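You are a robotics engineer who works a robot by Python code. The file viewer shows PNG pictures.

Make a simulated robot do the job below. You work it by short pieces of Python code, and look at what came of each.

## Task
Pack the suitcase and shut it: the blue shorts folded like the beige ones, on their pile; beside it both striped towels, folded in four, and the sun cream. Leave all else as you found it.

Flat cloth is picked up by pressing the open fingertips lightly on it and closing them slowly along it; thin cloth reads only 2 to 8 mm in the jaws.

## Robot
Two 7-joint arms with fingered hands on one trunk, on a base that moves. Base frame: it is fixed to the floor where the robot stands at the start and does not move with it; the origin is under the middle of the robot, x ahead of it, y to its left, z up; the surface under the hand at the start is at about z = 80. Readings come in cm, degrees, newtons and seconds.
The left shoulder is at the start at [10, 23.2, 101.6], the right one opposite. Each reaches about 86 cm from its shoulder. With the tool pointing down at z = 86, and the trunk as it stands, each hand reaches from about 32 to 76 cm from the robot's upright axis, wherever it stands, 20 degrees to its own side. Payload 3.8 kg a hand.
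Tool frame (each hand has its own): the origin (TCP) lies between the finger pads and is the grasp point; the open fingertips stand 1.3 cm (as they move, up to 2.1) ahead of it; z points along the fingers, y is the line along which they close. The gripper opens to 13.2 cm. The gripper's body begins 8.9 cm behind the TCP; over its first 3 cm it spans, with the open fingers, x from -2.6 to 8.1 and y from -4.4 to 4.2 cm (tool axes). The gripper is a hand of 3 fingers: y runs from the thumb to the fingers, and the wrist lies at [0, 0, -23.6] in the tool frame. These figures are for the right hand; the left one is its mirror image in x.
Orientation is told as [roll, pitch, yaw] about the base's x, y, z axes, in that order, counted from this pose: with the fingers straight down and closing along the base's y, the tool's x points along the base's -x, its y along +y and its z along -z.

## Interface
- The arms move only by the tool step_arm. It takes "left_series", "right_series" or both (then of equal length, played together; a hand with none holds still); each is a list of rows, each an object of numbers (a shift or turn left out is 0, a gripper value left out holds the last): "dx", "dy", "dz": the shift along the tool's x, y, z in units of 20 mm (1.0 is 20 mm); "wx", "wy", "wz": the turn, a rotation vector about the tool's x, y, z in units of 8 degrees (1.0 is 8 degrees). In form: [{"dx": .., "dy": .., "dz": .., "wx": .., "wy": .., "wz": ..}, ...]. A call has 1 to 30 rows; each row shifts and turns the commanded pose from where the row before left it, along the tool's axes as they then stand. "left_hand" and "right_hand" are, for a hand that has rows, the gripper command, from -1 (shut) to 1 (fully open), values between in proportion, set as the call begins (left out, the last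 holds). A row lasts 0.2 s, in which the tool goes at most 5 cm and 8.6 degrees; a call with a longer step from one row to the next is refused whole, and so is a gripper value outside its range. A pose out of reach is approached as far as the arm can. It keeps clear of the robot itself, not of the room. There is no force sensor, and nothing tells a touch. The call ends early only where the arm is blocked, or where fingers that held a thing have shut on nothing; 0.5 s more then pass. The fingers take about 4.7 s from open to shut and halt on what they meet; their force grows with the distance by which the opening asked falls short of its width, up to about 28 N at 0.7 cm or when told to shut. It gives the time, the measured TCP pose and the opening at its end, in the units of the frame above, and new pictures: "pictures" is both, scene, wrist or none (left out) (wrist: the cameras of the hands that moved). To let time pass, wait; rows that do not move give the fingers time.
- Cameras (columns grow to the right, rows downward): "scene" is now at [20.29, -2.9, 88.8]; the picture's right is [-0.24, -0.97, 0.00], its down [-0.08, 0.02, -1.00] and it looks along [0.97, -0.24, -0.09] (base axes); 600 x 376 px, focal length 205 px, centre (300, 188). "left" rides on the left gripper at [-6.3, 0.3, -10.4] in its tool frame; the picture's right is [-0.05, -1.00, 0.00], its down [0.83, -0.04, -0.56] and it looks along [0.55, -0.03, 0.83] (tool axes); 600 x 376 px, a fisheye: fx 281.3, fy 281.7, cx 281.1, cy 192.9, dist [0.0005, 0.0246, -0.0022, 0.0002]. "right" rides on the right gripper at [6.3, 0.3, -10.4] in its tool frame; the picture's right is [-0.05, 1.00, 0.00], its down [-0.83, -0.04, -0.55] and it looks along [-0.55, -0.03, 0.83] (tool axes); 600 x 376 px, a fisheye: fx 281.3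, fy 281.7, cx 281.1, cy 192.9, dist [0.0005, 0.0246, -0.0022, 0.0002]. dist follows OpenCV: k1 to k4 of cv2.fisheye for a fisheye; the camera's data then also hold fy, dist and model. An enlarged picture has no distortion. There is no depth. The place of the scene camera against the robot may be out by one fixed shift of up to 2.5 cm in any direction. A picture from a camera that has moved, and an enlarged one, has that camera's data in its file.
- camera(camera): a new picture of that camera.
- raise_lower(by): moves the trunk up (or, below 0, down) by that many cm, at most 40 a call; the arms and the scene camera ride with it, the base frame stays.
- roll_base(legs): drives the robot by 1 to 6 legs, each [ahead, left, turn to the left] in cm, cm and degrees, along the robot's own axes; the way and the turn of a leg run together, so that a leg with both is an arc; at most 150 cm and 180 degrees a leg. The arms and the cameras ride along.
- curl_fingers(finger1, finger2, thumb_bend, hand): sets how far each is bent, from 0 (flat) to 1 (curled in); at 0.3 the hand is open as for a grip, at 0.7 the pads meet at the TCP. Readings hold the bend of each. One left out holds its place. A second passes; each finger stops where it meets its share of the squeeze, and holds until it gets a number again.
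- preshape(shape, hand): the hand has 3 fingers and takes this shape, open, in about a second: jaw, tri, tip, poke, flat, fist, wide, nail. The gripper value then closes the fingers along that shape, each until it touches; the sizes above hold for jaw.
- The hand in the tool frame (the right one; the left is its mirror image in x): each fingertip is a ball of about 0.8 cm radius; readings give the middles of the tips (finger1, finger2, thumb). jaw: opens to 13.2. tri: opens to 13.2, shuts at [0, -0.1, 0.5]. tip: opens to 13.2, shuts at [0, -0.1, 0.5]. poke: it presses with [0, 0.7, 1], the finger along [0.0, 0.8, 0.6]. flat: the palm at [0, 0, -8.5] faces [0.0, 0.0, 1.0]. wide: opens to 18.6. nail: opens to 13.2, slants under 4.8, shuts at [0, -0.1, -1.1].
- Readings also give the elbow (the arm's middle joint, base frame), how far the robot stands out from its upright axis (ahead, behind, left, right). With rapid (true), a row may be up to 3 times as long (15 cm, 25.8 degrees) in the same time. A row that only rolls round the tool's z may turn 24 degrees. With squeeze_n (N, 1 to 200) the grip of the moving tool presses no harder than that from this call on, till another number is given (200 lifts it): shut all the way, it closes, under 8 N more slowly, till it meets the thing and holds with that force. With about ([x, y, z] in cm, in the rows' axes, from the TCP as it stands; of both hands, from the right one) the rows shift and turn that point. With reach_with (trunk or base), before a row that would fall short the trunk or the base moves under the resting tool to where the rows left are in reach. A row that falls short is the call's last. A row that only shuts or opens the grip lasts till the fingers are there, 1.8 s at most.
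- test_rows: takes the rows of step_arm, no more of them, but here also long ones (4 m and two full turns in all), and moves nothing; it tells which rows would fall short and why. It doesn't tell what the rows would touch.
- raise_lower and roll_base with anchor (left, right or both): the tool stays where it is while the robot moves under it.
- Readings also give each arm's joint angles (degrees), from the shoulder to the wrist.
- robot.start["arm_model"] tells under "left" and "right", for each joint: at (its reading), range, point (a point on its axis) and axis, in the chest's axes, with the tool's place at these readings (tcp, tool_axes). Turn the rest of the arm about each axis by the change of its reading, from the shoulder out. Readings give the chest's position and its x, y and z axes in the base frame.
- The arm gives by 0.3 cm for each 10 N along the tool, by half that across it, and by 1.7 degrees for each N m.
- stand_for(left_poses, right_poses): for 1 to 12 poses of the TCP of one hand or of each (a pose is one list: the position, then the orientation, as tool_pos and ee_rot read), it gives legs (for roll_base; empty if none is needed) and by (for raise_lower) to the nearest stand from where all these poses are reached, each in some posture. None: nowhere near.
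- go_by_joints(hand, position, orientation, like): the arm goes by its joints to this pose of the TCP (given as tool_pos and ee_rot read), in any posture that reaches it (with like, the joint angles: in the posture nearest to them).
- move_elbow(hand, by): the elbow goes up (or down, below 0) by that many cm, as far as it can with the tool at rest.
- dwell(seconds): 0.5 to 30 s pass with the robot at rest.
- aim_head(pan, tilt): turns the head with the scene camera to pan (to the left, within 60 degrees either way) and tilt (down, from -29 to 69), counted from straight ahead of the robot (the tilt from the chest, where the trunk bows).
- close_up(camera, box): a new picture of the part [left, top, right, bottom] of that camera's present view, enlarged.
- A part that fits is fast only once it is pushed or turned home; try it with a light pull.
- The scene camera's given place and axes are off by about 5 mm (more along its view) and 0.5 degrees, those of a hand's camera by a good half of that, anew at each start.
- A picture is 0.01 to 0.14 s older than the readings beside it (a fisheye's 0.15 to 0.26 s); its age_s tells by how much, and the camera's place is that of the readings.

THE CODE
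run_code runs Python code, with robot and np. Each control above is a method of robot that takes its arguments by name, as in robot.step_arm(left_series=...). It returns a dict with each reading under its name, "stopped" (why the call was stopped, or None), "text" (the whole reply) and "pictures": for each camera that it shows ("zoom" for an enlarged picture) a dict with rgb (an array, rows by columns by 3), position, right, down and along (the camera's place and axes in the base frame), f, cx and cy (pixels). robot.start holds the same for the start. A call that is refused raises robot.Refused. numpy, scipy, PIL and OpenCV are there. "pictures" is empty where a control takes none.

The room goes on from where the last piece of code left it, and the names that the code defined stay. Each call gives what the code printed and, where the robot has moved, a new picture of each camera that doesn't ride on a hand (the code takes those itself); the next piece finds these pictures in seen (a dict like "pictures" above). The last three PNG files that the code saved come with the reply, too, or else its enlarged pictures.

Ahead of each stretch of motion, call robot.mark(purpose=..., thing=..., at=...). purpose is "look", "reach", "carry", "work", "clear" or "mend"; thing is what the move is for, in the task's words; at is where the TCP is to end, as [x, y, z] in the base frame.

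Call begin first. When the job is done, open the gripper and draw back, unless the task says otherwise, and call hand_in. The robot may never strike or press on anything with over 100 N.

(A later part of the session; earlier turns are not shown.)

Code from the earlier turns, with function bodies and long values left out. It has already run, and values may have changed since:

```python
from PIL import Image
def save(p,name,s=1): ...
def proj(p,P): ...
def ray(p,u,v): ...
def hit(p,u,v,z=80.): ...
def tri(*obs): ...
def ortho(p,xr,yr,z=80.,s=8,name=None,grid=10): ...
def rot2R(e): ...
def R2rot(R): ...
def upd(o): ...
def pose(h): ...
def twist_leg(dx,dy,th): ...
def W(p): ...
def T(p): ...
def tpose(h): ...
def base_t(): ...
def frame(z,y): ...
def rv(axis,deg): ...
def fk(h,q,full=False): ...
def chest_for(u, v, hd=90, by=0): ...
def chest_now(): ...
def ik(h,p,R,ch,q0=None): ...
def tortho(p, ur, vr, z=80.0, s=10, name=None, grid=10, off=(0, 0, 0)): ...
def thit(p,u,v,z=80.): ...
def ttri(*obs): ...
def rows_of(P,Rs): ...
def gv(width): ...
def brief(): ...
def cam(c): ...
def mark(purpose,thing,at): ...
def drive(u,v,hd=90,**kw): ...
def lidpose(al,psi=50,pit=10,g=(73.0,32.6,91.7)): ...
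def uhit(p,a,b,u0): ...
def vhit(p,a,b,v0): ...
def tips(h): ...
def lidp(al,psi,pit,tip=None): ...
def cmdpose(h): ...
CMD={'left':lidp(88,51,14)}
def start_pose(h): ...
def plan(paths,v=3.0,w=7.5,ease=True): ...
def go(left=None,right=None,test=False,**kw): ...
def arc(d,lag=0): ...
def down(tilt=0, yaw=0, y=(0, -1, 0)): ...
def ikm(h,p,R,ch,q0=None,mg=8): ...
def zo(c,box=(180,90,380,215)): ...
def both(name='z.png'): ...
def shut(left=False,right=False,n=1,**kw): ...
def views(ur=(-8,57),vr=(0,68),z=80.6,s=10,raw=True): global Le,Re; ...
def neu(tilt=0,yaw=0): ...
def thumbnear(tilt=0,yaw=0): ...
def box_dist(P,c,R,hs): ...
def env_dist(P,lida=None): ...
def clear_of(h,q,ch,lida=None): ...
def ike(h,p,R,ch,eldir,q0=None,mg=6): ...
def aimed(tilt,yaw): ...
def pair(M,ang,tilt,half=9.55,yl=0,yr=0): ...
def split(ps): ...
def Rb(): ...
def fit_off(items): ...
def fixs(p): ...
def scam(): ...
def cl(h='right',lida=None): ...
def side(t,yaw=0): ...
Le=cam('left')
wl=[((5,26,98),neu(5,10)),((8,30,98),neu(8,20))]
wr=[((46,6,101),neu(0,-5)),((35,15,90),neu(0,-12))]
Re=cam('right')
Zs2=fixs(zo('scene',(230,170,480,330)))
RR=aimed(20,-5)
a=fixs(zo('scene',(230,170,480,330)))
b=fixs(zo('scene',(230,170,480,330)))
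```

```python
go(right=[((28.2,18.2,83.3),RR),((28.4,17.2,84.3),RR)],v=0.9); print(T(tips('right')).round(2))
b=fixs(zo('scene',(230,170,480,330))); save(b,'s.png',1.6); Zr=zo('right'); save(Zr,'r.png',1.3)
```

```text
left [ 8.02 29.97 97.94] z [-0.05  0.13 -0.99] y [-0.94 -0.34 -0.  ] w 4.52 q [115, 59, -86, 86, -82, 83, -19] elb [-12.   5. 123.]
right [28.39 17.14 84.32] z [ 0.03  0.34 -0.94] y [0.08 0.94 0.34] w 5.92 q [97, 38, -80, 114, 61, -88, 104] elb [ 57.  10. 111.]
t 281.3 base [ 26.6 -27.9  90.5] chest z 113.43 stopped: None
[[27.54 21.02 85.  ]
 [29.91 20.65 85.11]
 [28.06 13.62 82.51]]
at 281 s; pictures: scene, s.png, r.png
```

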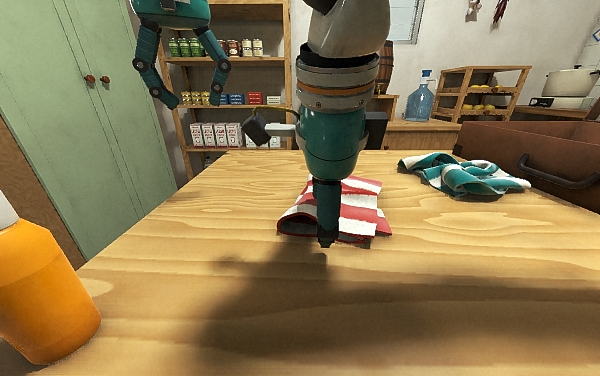

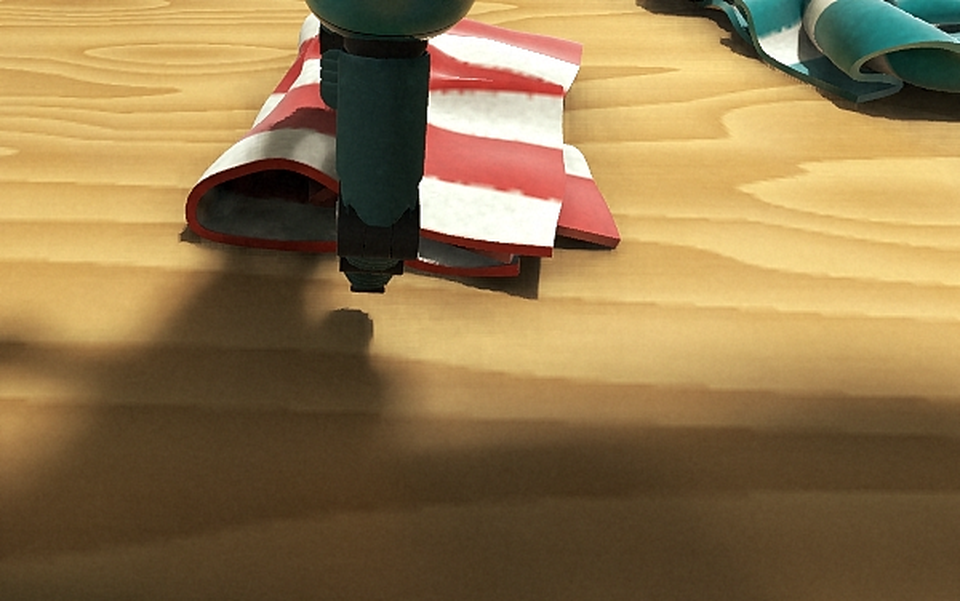

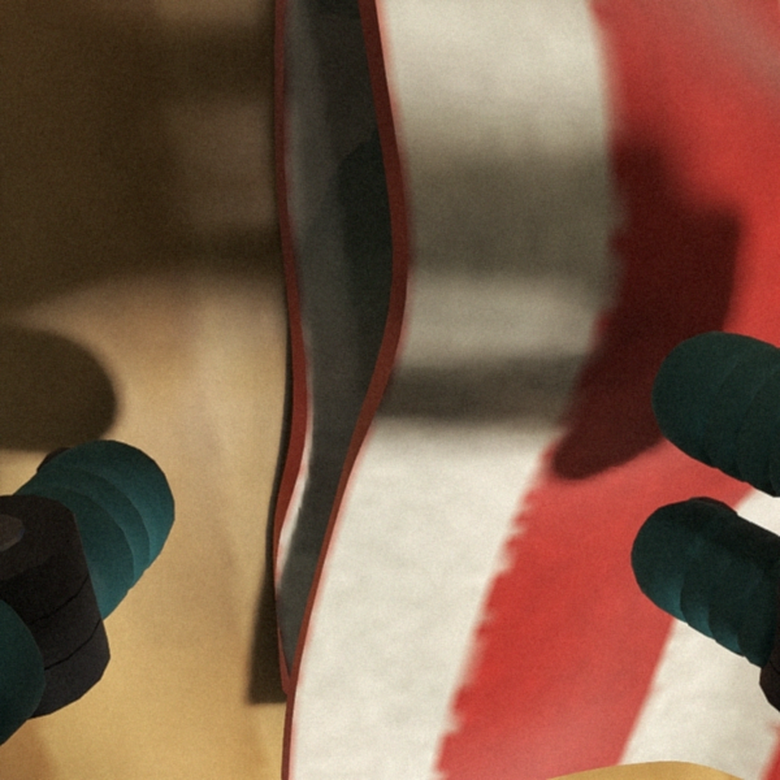

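```python
def epi(pa,uva,pb,poly):
    best=None
    poly=np.array(poly,float)
    for k in range(len(poly)-1):
        for s in np.linspace(0,1,21):
            q=poly[k]*(1-s)+poly[k+1]*s; X,e=ttri((pa,*uva),(pb,*q))
            if best is None or e[0]<best[1][0]: best=(X,e)
    return best
top=np.array([(368,0),(392,150),(402,250),(385,370),(345,470),(310,620),(288,770)])/1.3
bot=np.array([(280,0),(280,170),(293,300),(298,430),(280,540),(285,690)])/1.3
for uv in((235,172),(275,166),(320,178),(450,240),(550,251)): print('top',epi(b,np.array(uv)/1.6,Zr,top))
for uv in((235,241),(275,243),(325,245),(450,270),(518,268)): print('bot',epi(b,np.array(uv)/1.6,Zr,bot))
print(proj(b,tips('right'))*1.6)
```

```text
top (array([23.16, 18.08, 82.7 ]), [0.0, 0.0])
top (array([24.67, 18.02, 83.02]), [0.01, 0.01])
top (array([26.36, 18.03, 82.5 ]), [0.01, 0.01])
top (array([31.17, 16.82, 80.58]), [0.02, 0.02])
top (array([34.34, 15.41, 81.21]), [0.02, 0.02])
bot (array([23.21, 17.83, 79.73]), [0.11, 0.11])
bot (array([24.68, 17.53, 79.86]), [0.02, 0.02])
bot (array([26.57, 17.24, 80.  ]), [0.0, 0.0])
bot (array([31.16, 16.26, 79.66]), [0.01, 0.01])
bot (array([33.43, 15.66, 80.28]), [0.01, 0.01])
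[[348.15143617  83.38711918]
 [409.36344917  85.23544236]
 [378.55762755 252.65539644]]
at 281 s; pictures: none, as the robot has not moved
```

```python
brief()
print([T(x) for x in tips('right')] if not isinstance(tips('right'),dict) else {k:T(v) for k,v in tips('right').items()})
import inspect
pr=cam('right'); save(pr,'r.png',2)
ps=scam(); save(ps,'s.png',2)
pl=cam('left'); save(pl,'l.png',2)
```

```text
left [ 8.02 29.97 97.94] z [-0.05  0.13 -0.99] y [-0.94 -0.34 -0.  ] w 4.52 q [115, 59, -86, 86, -82, 83, -19] elb [-12.   5. 123.]
right [28.39 17.14 84.32] z [ 0.03  0.34 -0.94] y [0.08 0.94 0.34] w 5.92 q [97, 38, -80, 114, 61, -88, 104] elb [ 57.  10. 111.]
t 281.3 base [ 26.6 -27.9  90.5] chest z 113.43 stopped: None
[array([27.5420868 , 21.02190092, 84.99605921]), array([29.9085717 , 20.65198001, 85.10878782]), array([28.0565737 , 13.6249144 , 82.51199125])]
at 281 s; pictures: r.png, s.png, l.png
```

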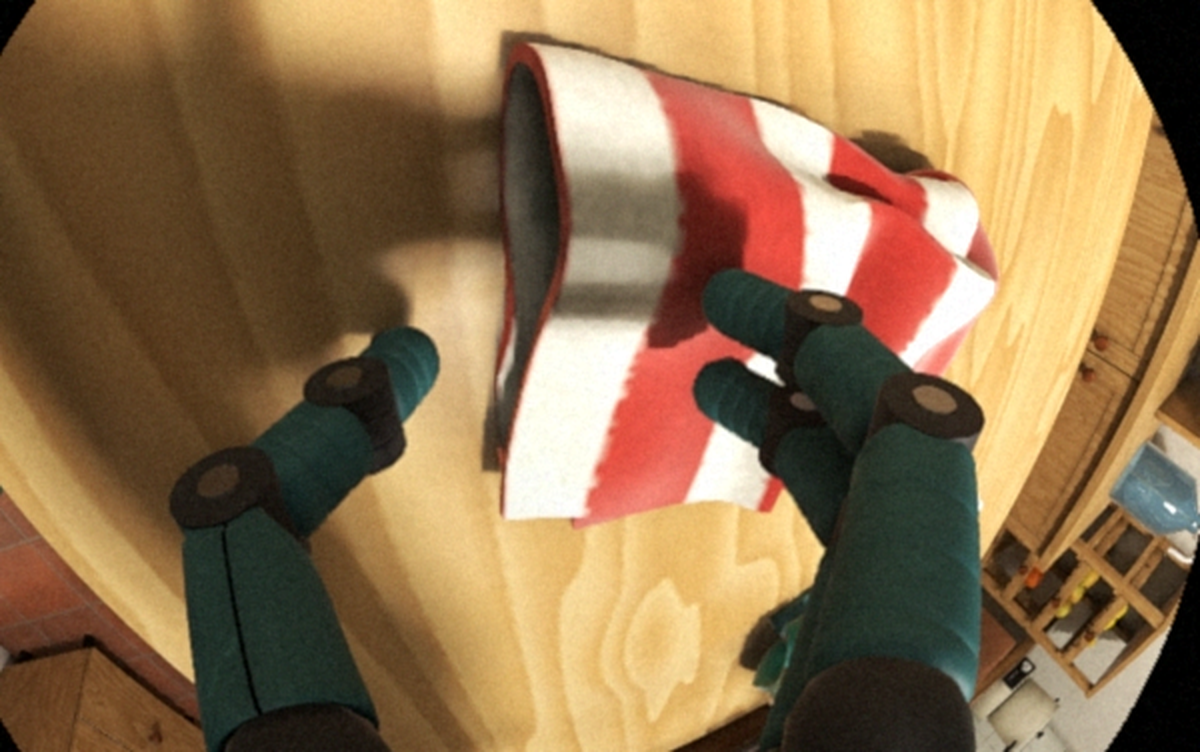

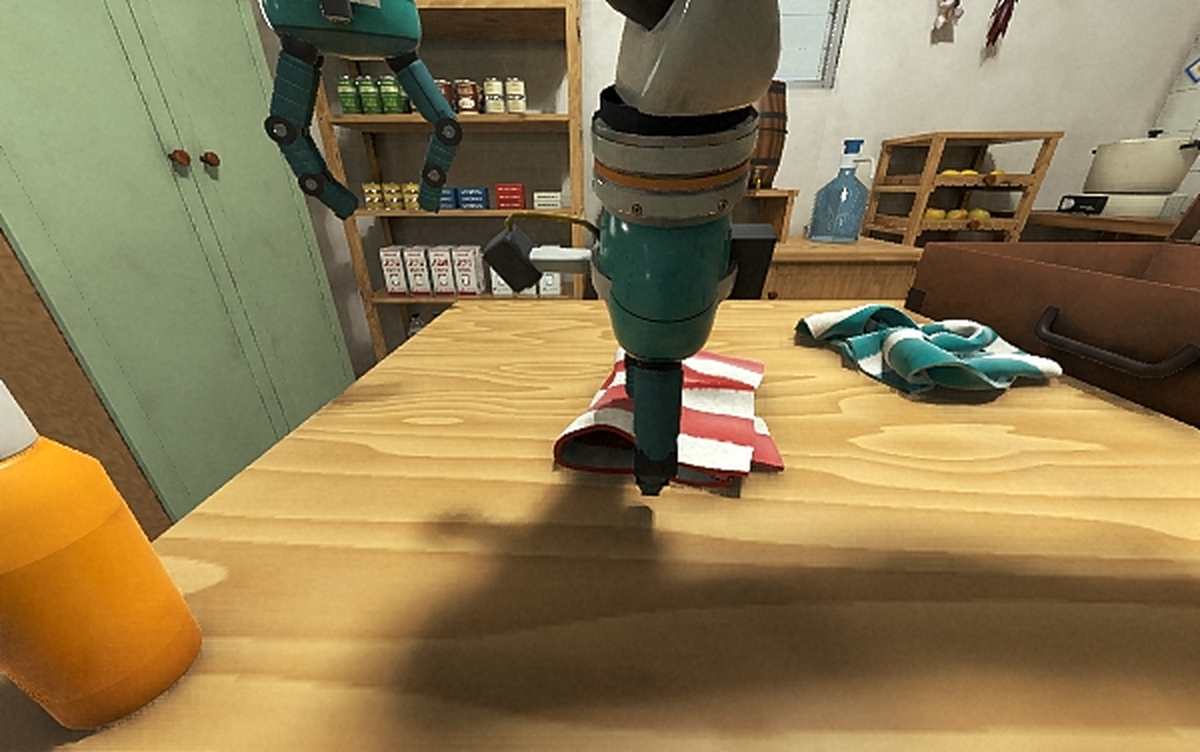

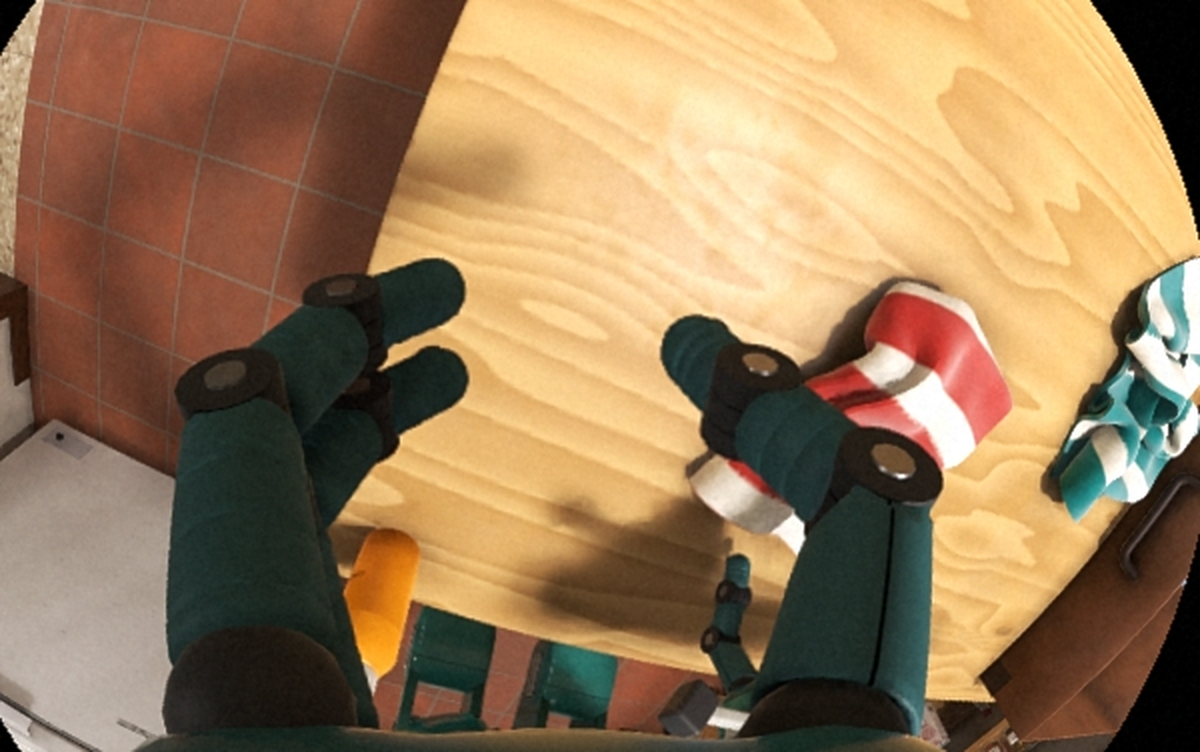

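```python
b=fixs(zo('scene',(265,160,405,260))); save(b,'s.png',1.6)
a=zo('right',(200,0,420,280)); save(a,'r.png',1.3)
print(b['rgb'].shape,a['rgb'].shape)
```

```text
(376, 600, 3) (600, 600, 3)
at 281 s; pictures: s.png, r.png
```

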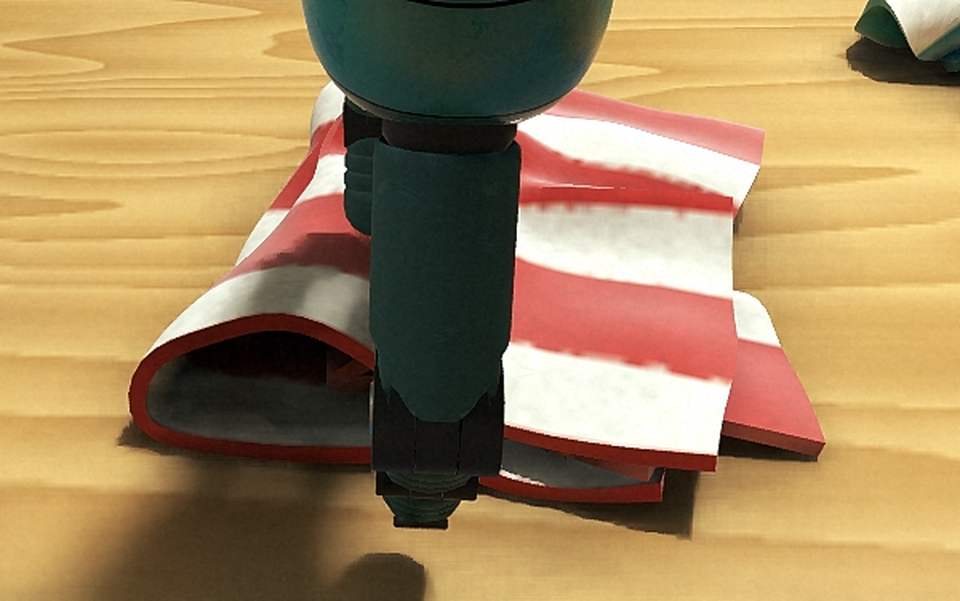

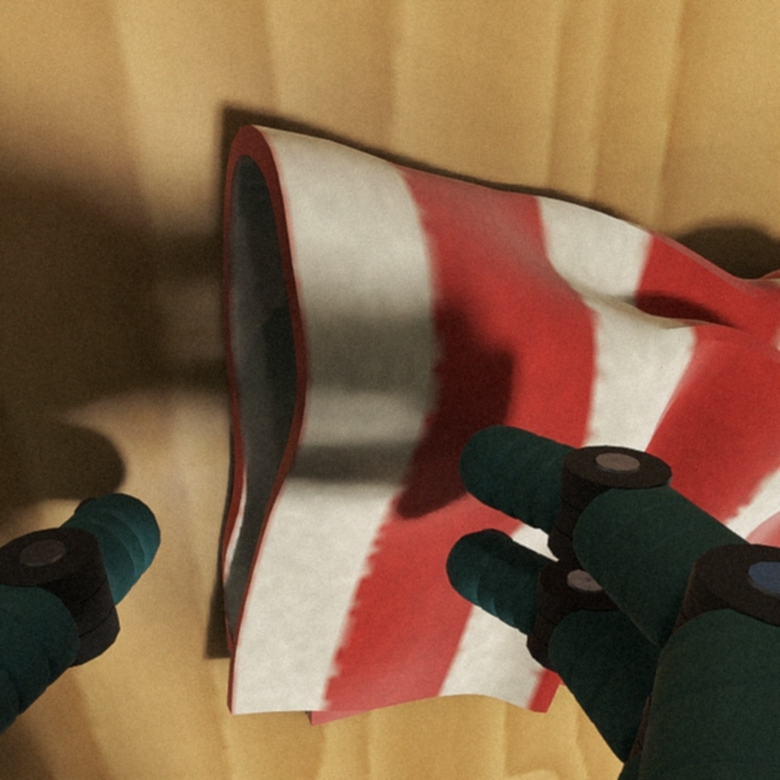

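```python
off=np.array([-0.33,-3.52,-1.8])
mark('mend','red striped towel',np.array([25.3,19.5,82.1])-off)
go(right=[(np.array([25.0,15.3,82.1])-off,RR),(np.array([25.3,19.5,82.1])-off,RR)],v=1.3)
b=fixs(zo('scene',(250,160,390,260))); save(b,'s.png',1.6)
a=zo('right',(170,20,420,300)); save(a,'r.png',1.3)
```

```text
left [ 8.01 29.97 97.98] z [-0.05  0.13 -0.99] y [-0.94 -0.34 -0.  ] w 4.52 q [115, 59, -86, 86, -82, 83, -19] elb [-12.   5. 123.]
right [25.62 23.01 83.94] z [ 0.03  0.34 -0.94] y [0.08 0.94 0.34] w 5.92 q [98, 32, -79, 98, 62, -84, 94] elb [ 54.  10. 110.]
t 283.1 base [ 26.6 -28.   90.5] chest z 113.43 stopped: None
at 283 s; pictures: scene, s.png, r.png
```

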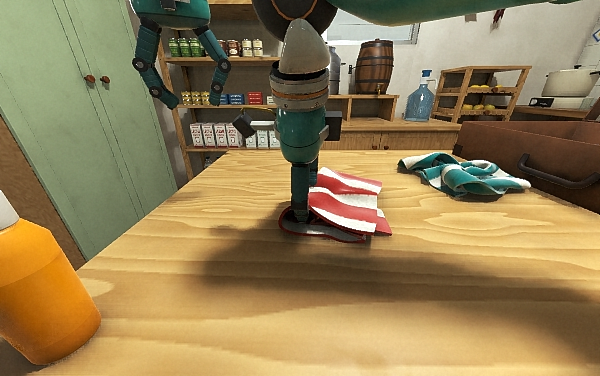

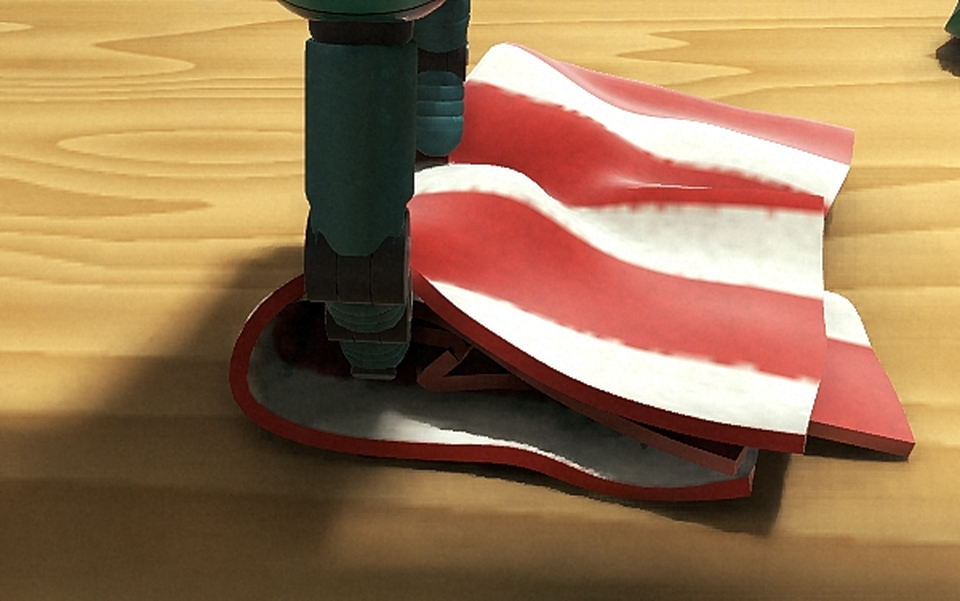

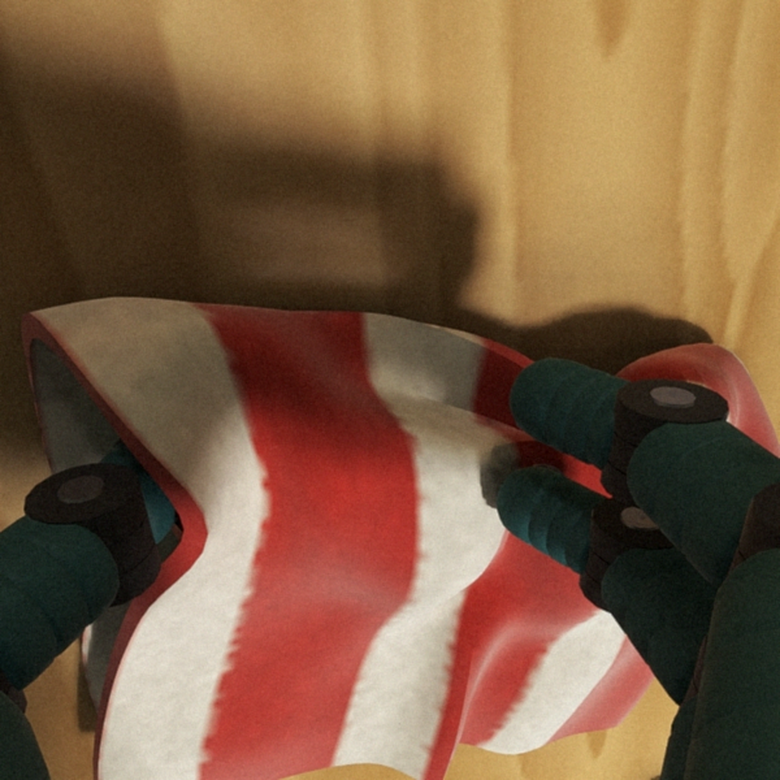

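```python
mark('mend','red striped towel',np.array([31.3,18.8,84.0])-off)
go(right=[(np.array([26.6,19.6,83.6])-off,RR),(np.array([31.3,18.8,84.0])-off,RR)],v=1.3)
b=fixs(zo('scene',(270,160,410,260))); save(b,'s.png',1.6)
a=zo('right',(170,60,420,340)); save(a,'r.png',1.3)
```

```text
left [ 8.01 29.96 97.98] z [-0.04  0.13 -0.99] y [-0.94 -0.34 -0.01] w 4.52 q [115, 59, -86, 86, -82, 83, -19] elb [-12.   6. 123.]
right [31.57 22.31 85.83] z [ 0.03  0.34 -0.94] y [0.08 0.94 0.34] w 5.92 q [98, 44, -78, 108, 64, -84, 94] elb [ 60.   9. 112.]
t 284.8 base [ 26.6 -28.   90.5] chest z 113.33 stopped: None
at 285 s; pictures: scene, s.png, r.png
```

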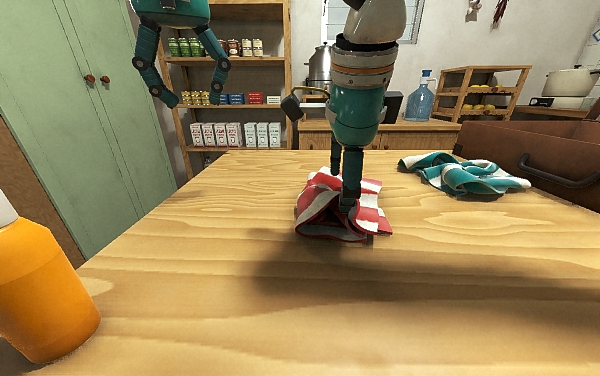

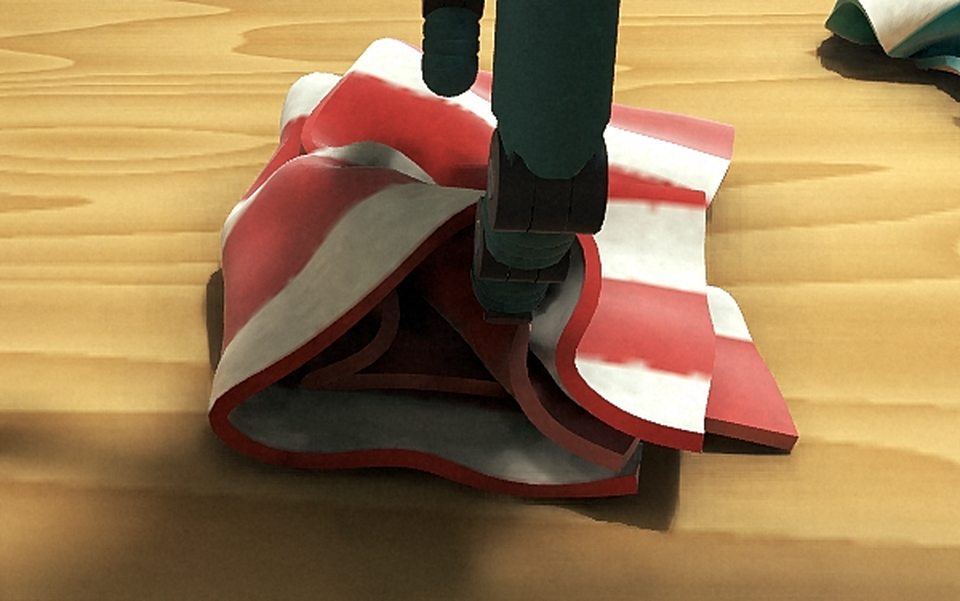

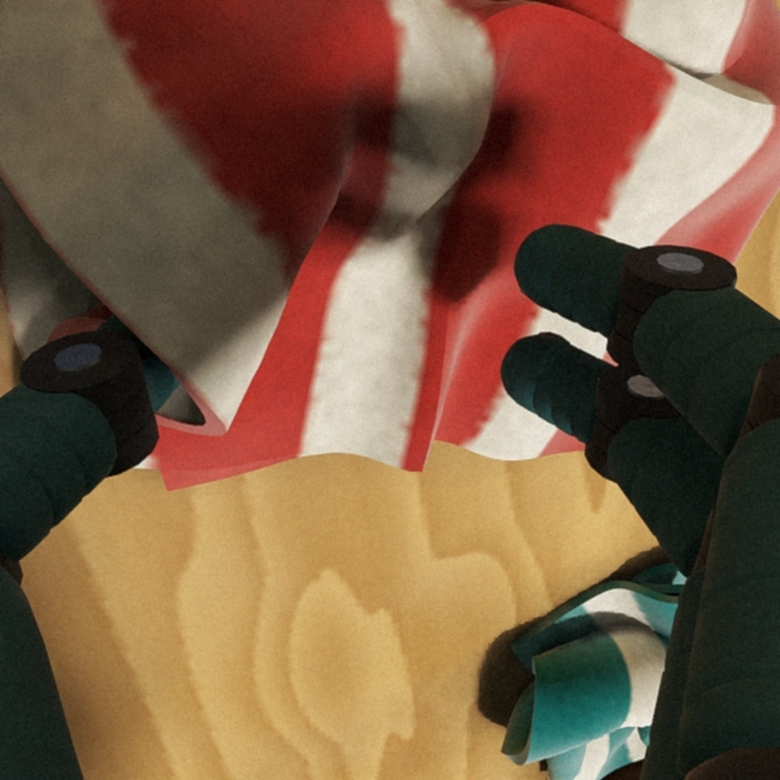

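```python
tl=RR.T@off; print(tl)
R2=aimed(32,-5); off2=R2@tl
th=np.array([35.5,18.0,85.5])
mark('mend','red striped towel',th-off2)
go(right=[(th-off2,R2)],v=1.2,w=3)
b=fixs(zo('scene',(280,150,440,260))); save(b,'s.png',1.6)
a=zo('right',(170,60,420,340)); save(a,'r.png',1.3)
```

```text
[ 0.02195604 -3.93779429  0.48228008]
left [ 8.01 29.97 97.97] z [-0.05  0.13 -0.99] y [-0.94 -0.34 -0.  ] w 4.52 q [115, 59, -86, 86, -82, 83, -19] elb [-12.   5. 123.]
right [35.81 21.02 87.94] z [ 0.04  0.53 -0.85] y [0.08 0.84 0.53] w 5.92 q [97, 52, -81, 124, 51, -87, 103] elb [ 64.   8. 113.]
t 286.6 base [ 26.6 -28.   90.5] chest z 113.4 stopped: None
at 287 s; pictures: scene, s.png, r.png
```

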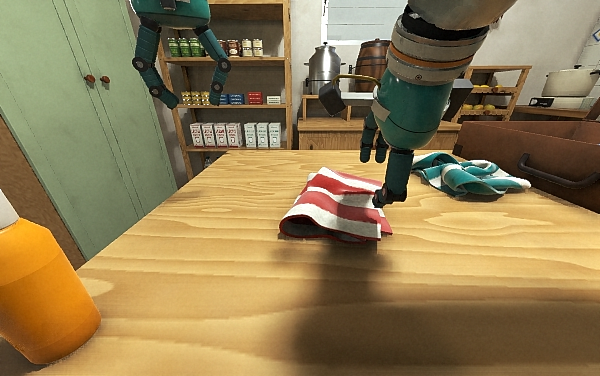

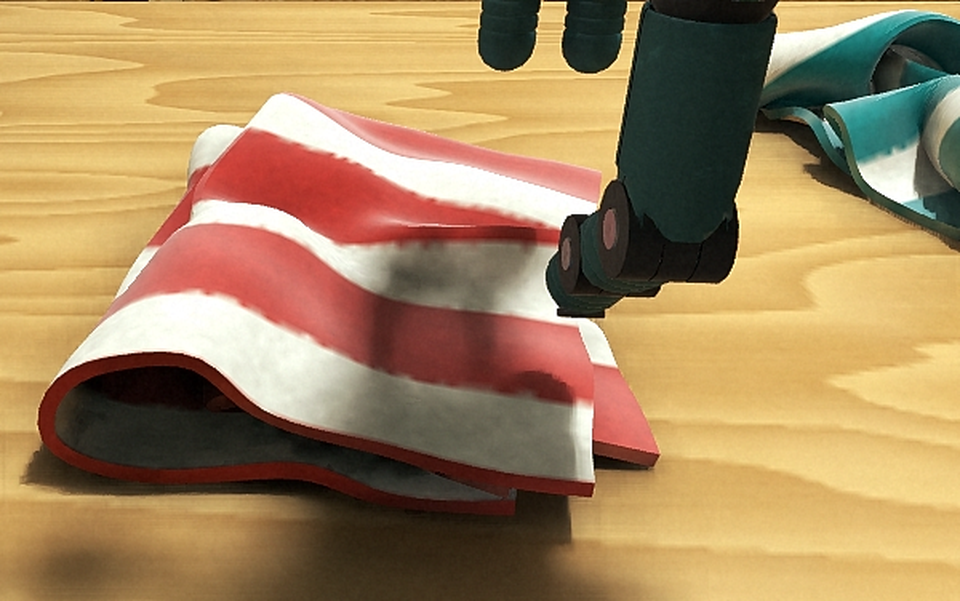

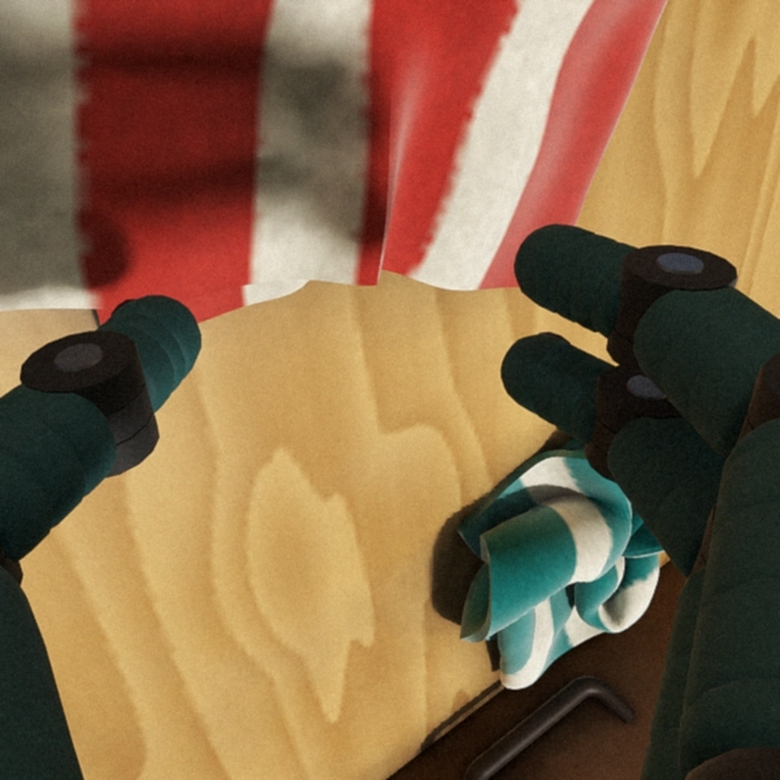

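```python
Re=cam('right'); tortho(Re,(18,44),(10,40),z=80.8,s=28,name='o.png',grid=2)
b=fixs(zo('scene',(345,185,405,250))); save(b,'s.png',1.3); print(b['rgb'].shape)
a=zo('right',(170,90,330,190)); save(a,'r.png',1.6); print(a['rgb'].shape)
```

```text
(376, 600, 3)
(600, 600, 3)
at 287 s; pictures: o.png, s.png, r.png
```

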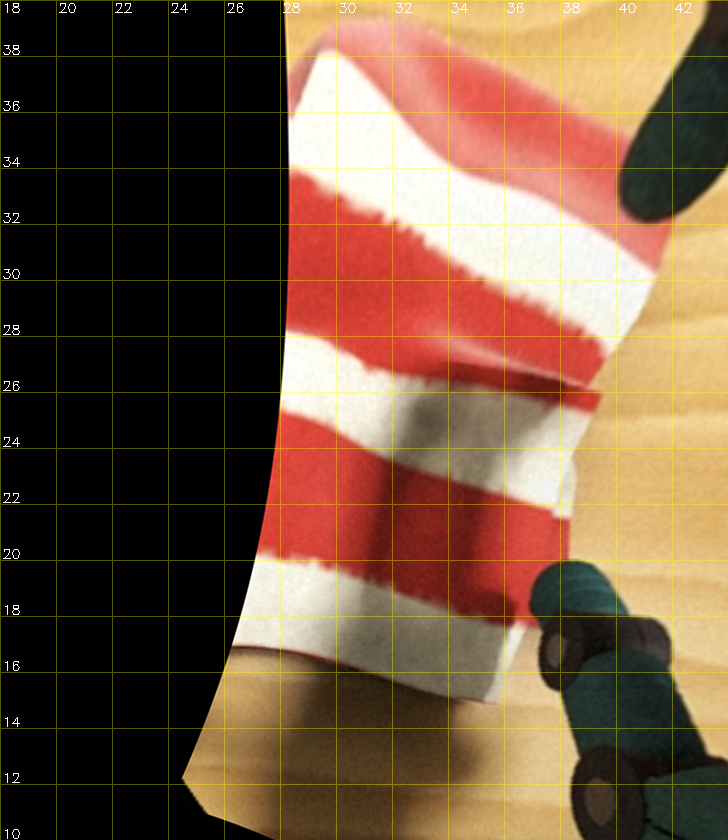

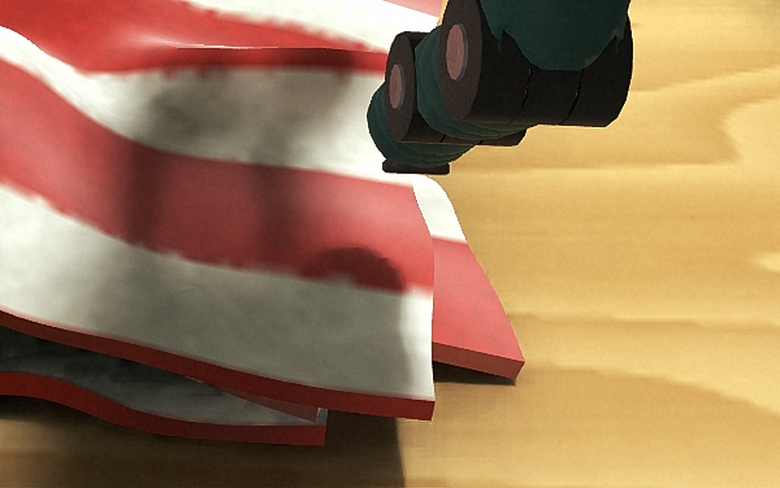

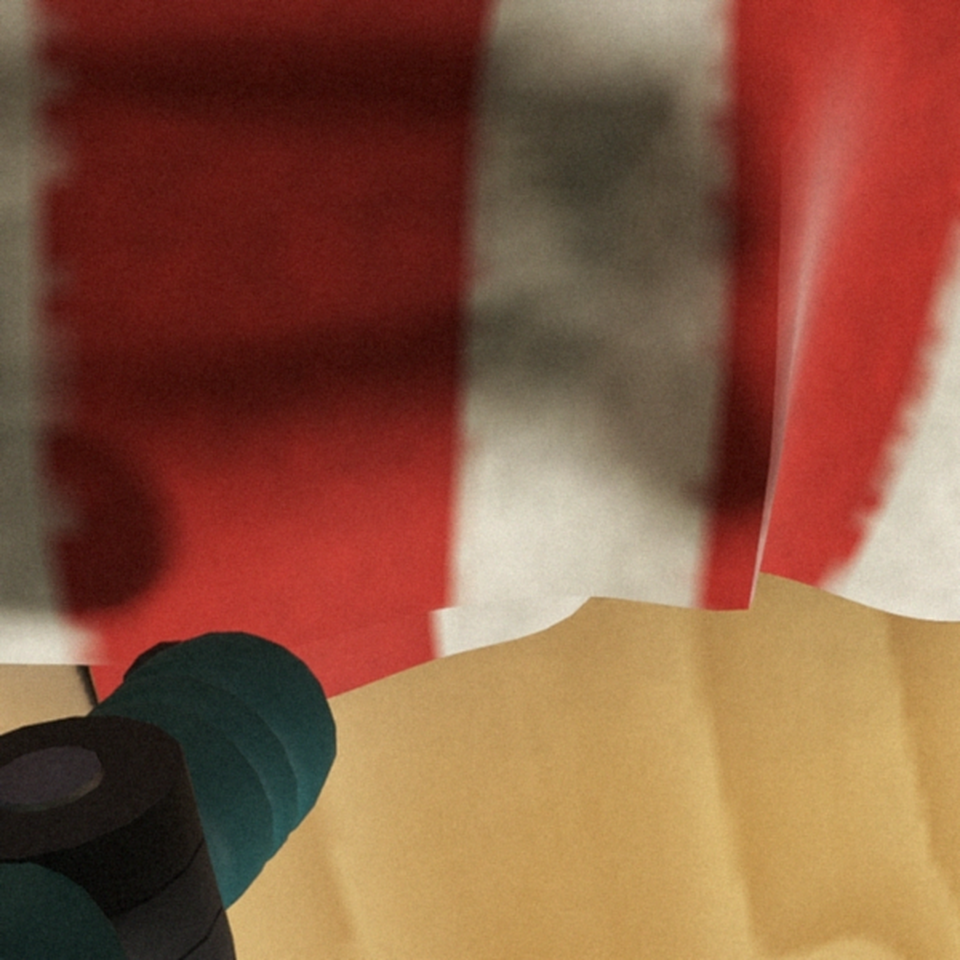

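```python
R3=aimed(12,6)
mark('mend','red striped towel',[34.4,16.2,81.7])
go(right=[([34.6,16.0,84.3],R3)],rg=gv(3.4),v=1.2,w=4)
print([T(x).round(2) for x in tips('right')])
Re=cam('right'); tortho(Re,(26,42),(10,26),z=81.2,s=45,name='o.png',grid=1)
b=fixs(zo('scene',(335,195,405,255))); save(b,'s.png',1.3); print(b['rgb'].shape)
a=zo('right',(200,110,360,270)); save(a,'r.png',1.3); print(a['rgb'].shape)
```

```text
left [ 8.02 29.97 97.97] z [-0.05  0.13 -0.99] y [-0.94 -0.34 -0.  ] w 4.52 q [115, 59, -86, 86, -82, 83, -19] elb [-12.   5. 123.]
right [34.55 15.95 84.31] z [-0.02  0.21 -0.98] y [-0.1   0.97  0.21] w 3.49 q [96, 52, -80, 119, 70, -80, 85] elb [ 64.   8. 112.]
t 288.5 base [ 26.6 -28.   90.5] chest z 113.41 stopped: None
[array([33.08, 18.32, 84.39]), array([35.47, 18.62, 84.32]), array([34.81, 13.49, 83.33])]
(376, 600, 3)
(600, 600, 3)
at 288 s; pictures: scene, o.png, s.png, r.png
```

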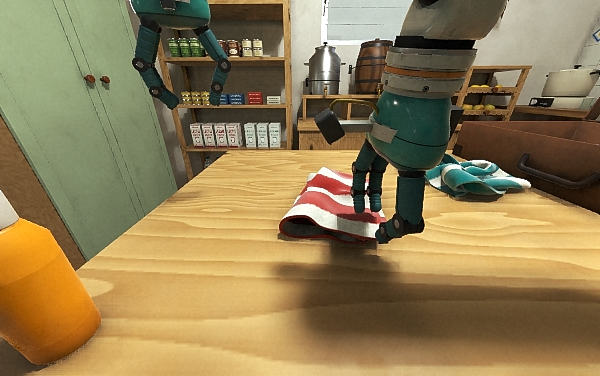

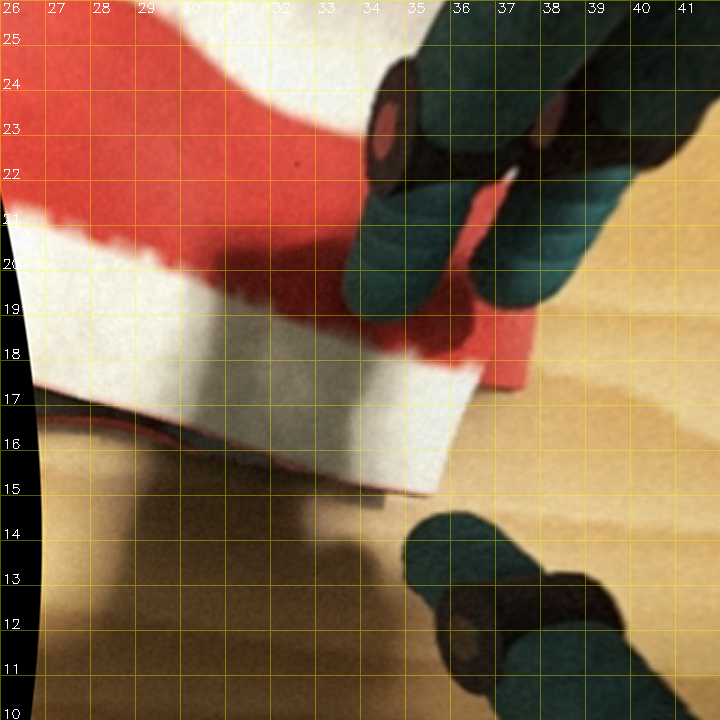

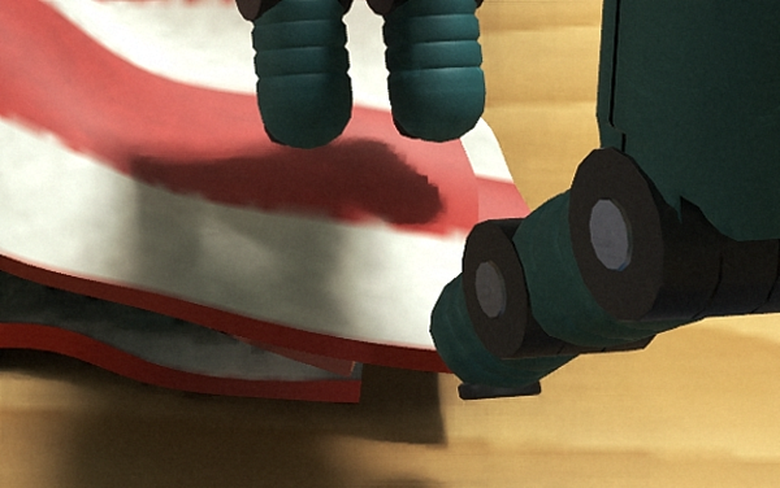

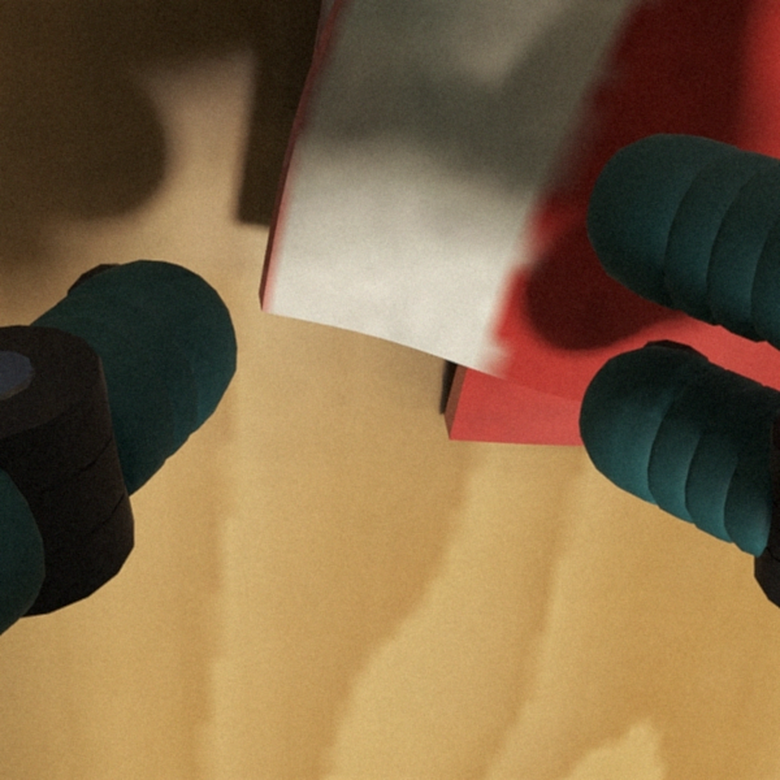

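```python
go(right=[([34.6,16.3,81.85],R3)],v=1.0)
o=shut(right=True); brief()
go(right=[([34.6,16.3,87.5],R3)],v=1.5)
b=fixs(zo('scene',(300,150,440,255))); save(b,'s.png',1.5)
a=zo('right',(180,60,400,280)); save(a,'r.png',1.3)
```

```text
left [ 8.02 29.92 98.02] z [-0.04  0.13 -0.99] y [-0.94 -0.34 -0.01] w 4.52 q [115, 59, -86, 86, -82, 83, -19] elb [-12.   5. 123.]
right [34.49 16.21 82.12] z [-0.03  0.21 -0.98] y [-0.1   0.97  0.21] w 3.51 q [93, 50, -81, 117, 67, -78, 85] elb [ 64.   8. 111.]
t 289.6 base [ 26.6 -28.   90.5] chest z 113.44 stopped: None
left [ 8.03 29.95 98.  ] z [-0.05  0.13 -0.99] y [-0.94 -0.34 -0.  ] w 4.52 q [115, 59, -86, 86, -82, 83, -19] elb [-12.   5. 123.]
right [34.52 16.38 82.11] z [-0.03  0.21 -0.98] y [-0.1   0.97  0.22] w 0.05 q [93, 50, -81, 117, 67, -78, 85] elb [ 64.   8. 111.]
t 292.1 base [ 26.6 -27.9  90.5] chest z 113.42 stopped: None
left [ 8.02 29.97 98.02] z [-0.05  0.13 -0.99] y [-0.94 -0.34 -0.  ] w 4.52 q [115, 59, -86, 86, -82, 83, -19] elb [-12.   5. 123.]
right [34.53 16.25 87.5 ] z [-0.02  0.21 -0.98] y [-0.1   0.97  0.21] w 0.02 q [98, 53, -77, 119, 75, -83, 84] elb [ 65.   8. 114.]
t 293.7 base [ 26.6 -28.   90.5] chest z 113.41 stopped: None
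at 294 s; pictures: scene, s.png, r.png
```

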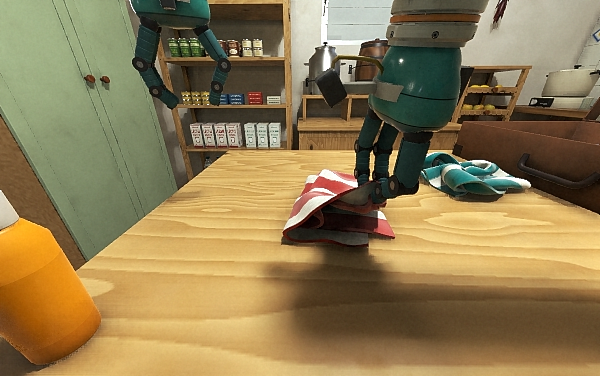

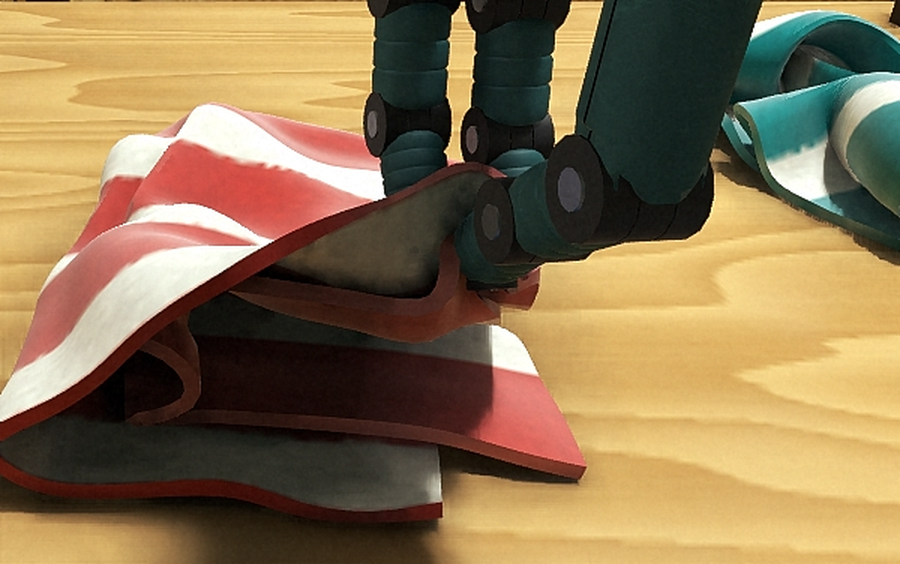

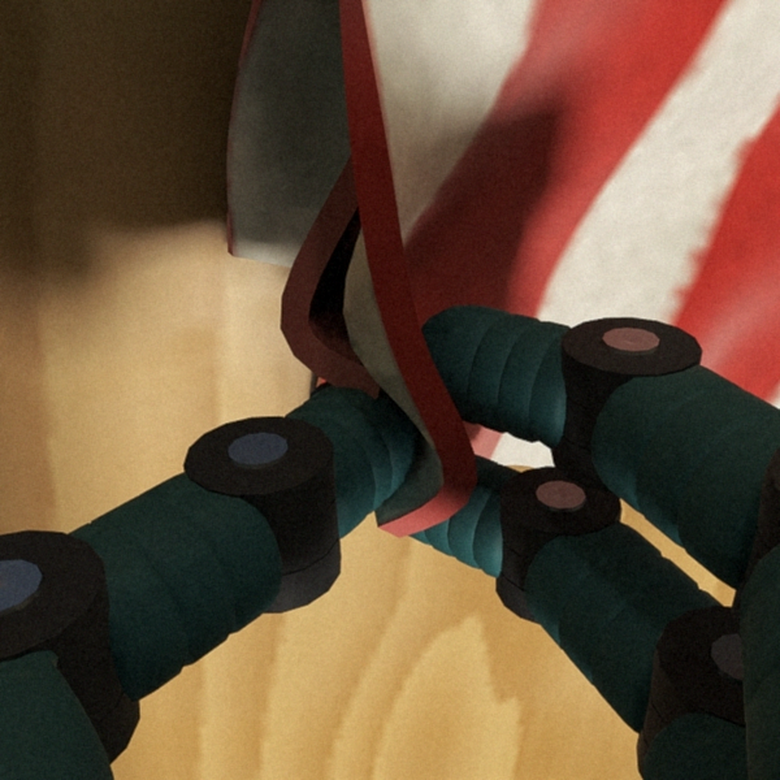

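```python
def roll(R,a): return R@rv([0,0,1],a)
Rf=lambda tilt,a: rv([1,0,0],tilt)@rv([0,0,1],a)@thumbnear(0)
pathR=[([30,17,92.5],Rf(25,30)),([23,18,94.5],Rf(35,65)),([16,19,91.5],Rf(40,100)),([11,19.5,86],Rf(40,125))]
pathL=[([3,35,103],neu(15,20)),([-2,38,106],neu(20,10)),([-3,39,107],neu(20,10)),([-3,39,107],neu(20,10))]
r=go(left=pathL,right=pathR,test=True,v=2.5)
```

```text
18 rows; every row is in reach
left fingertips at the last pose, as now bent (base frame): [[33.9, -6.5, 107.0], [34.1, -8.7, 106.1], [40.1, -7.1, 106.6]]
right fingertips at the last pose, as now bent (base frame): [[48.7, -29.3, 84.6], [47.8, -27.3, 85.8], [49.4, -27.9, 85.8]]
at 294 s; pictures: scene
```

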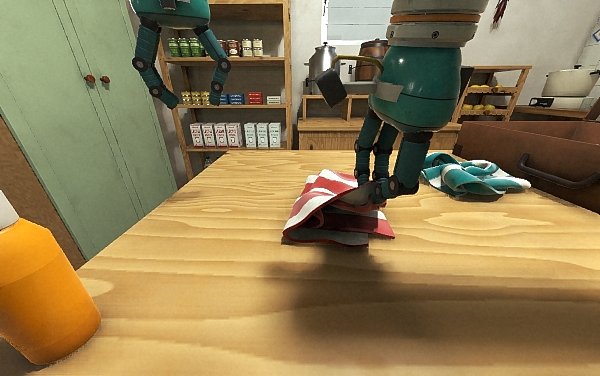

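```python
pathR=[([30,17,92.5],Rf(22,30)),([23,18,94.5],Rf(28,65)),([16.5,19,91.5],Rf(27,100)),([12,19.5,86.5],Rf(22,125))]
mark('mend','red striped towel',[12,19.5,86.5])
go(left=pathL,right=pathR,v=2.5)
b=fixs(zo('scene',(150,120,430,280))); save(b,'s.png',1.7)
views((0,46),(5,48),s=14,raw=False); save(Re,'r.png',1.6)
```

```text
left [ -2.96  38.96 107.04] z [-0.06  0.34 -0.94] y [-0.98 -0.17  0.  ] w 4.52 q [119, 63, -85, 67, -86, 81, -51] elb [-13.   4. 125.]
right [11.94 19.43 86.48] z [-0.01  0.37 -0.93] y [-0.82 -0.53 -0.21] w 0.04 q [116, 13, -91, 83, 75, -75, -25] elb [ 41.   9. 117.]
t 297.8 base [ 26.6 -27.9  90.5] chest z 113.38 stopped: None
at 298 s; pictures: scene, s.png, o.png, r.png
```

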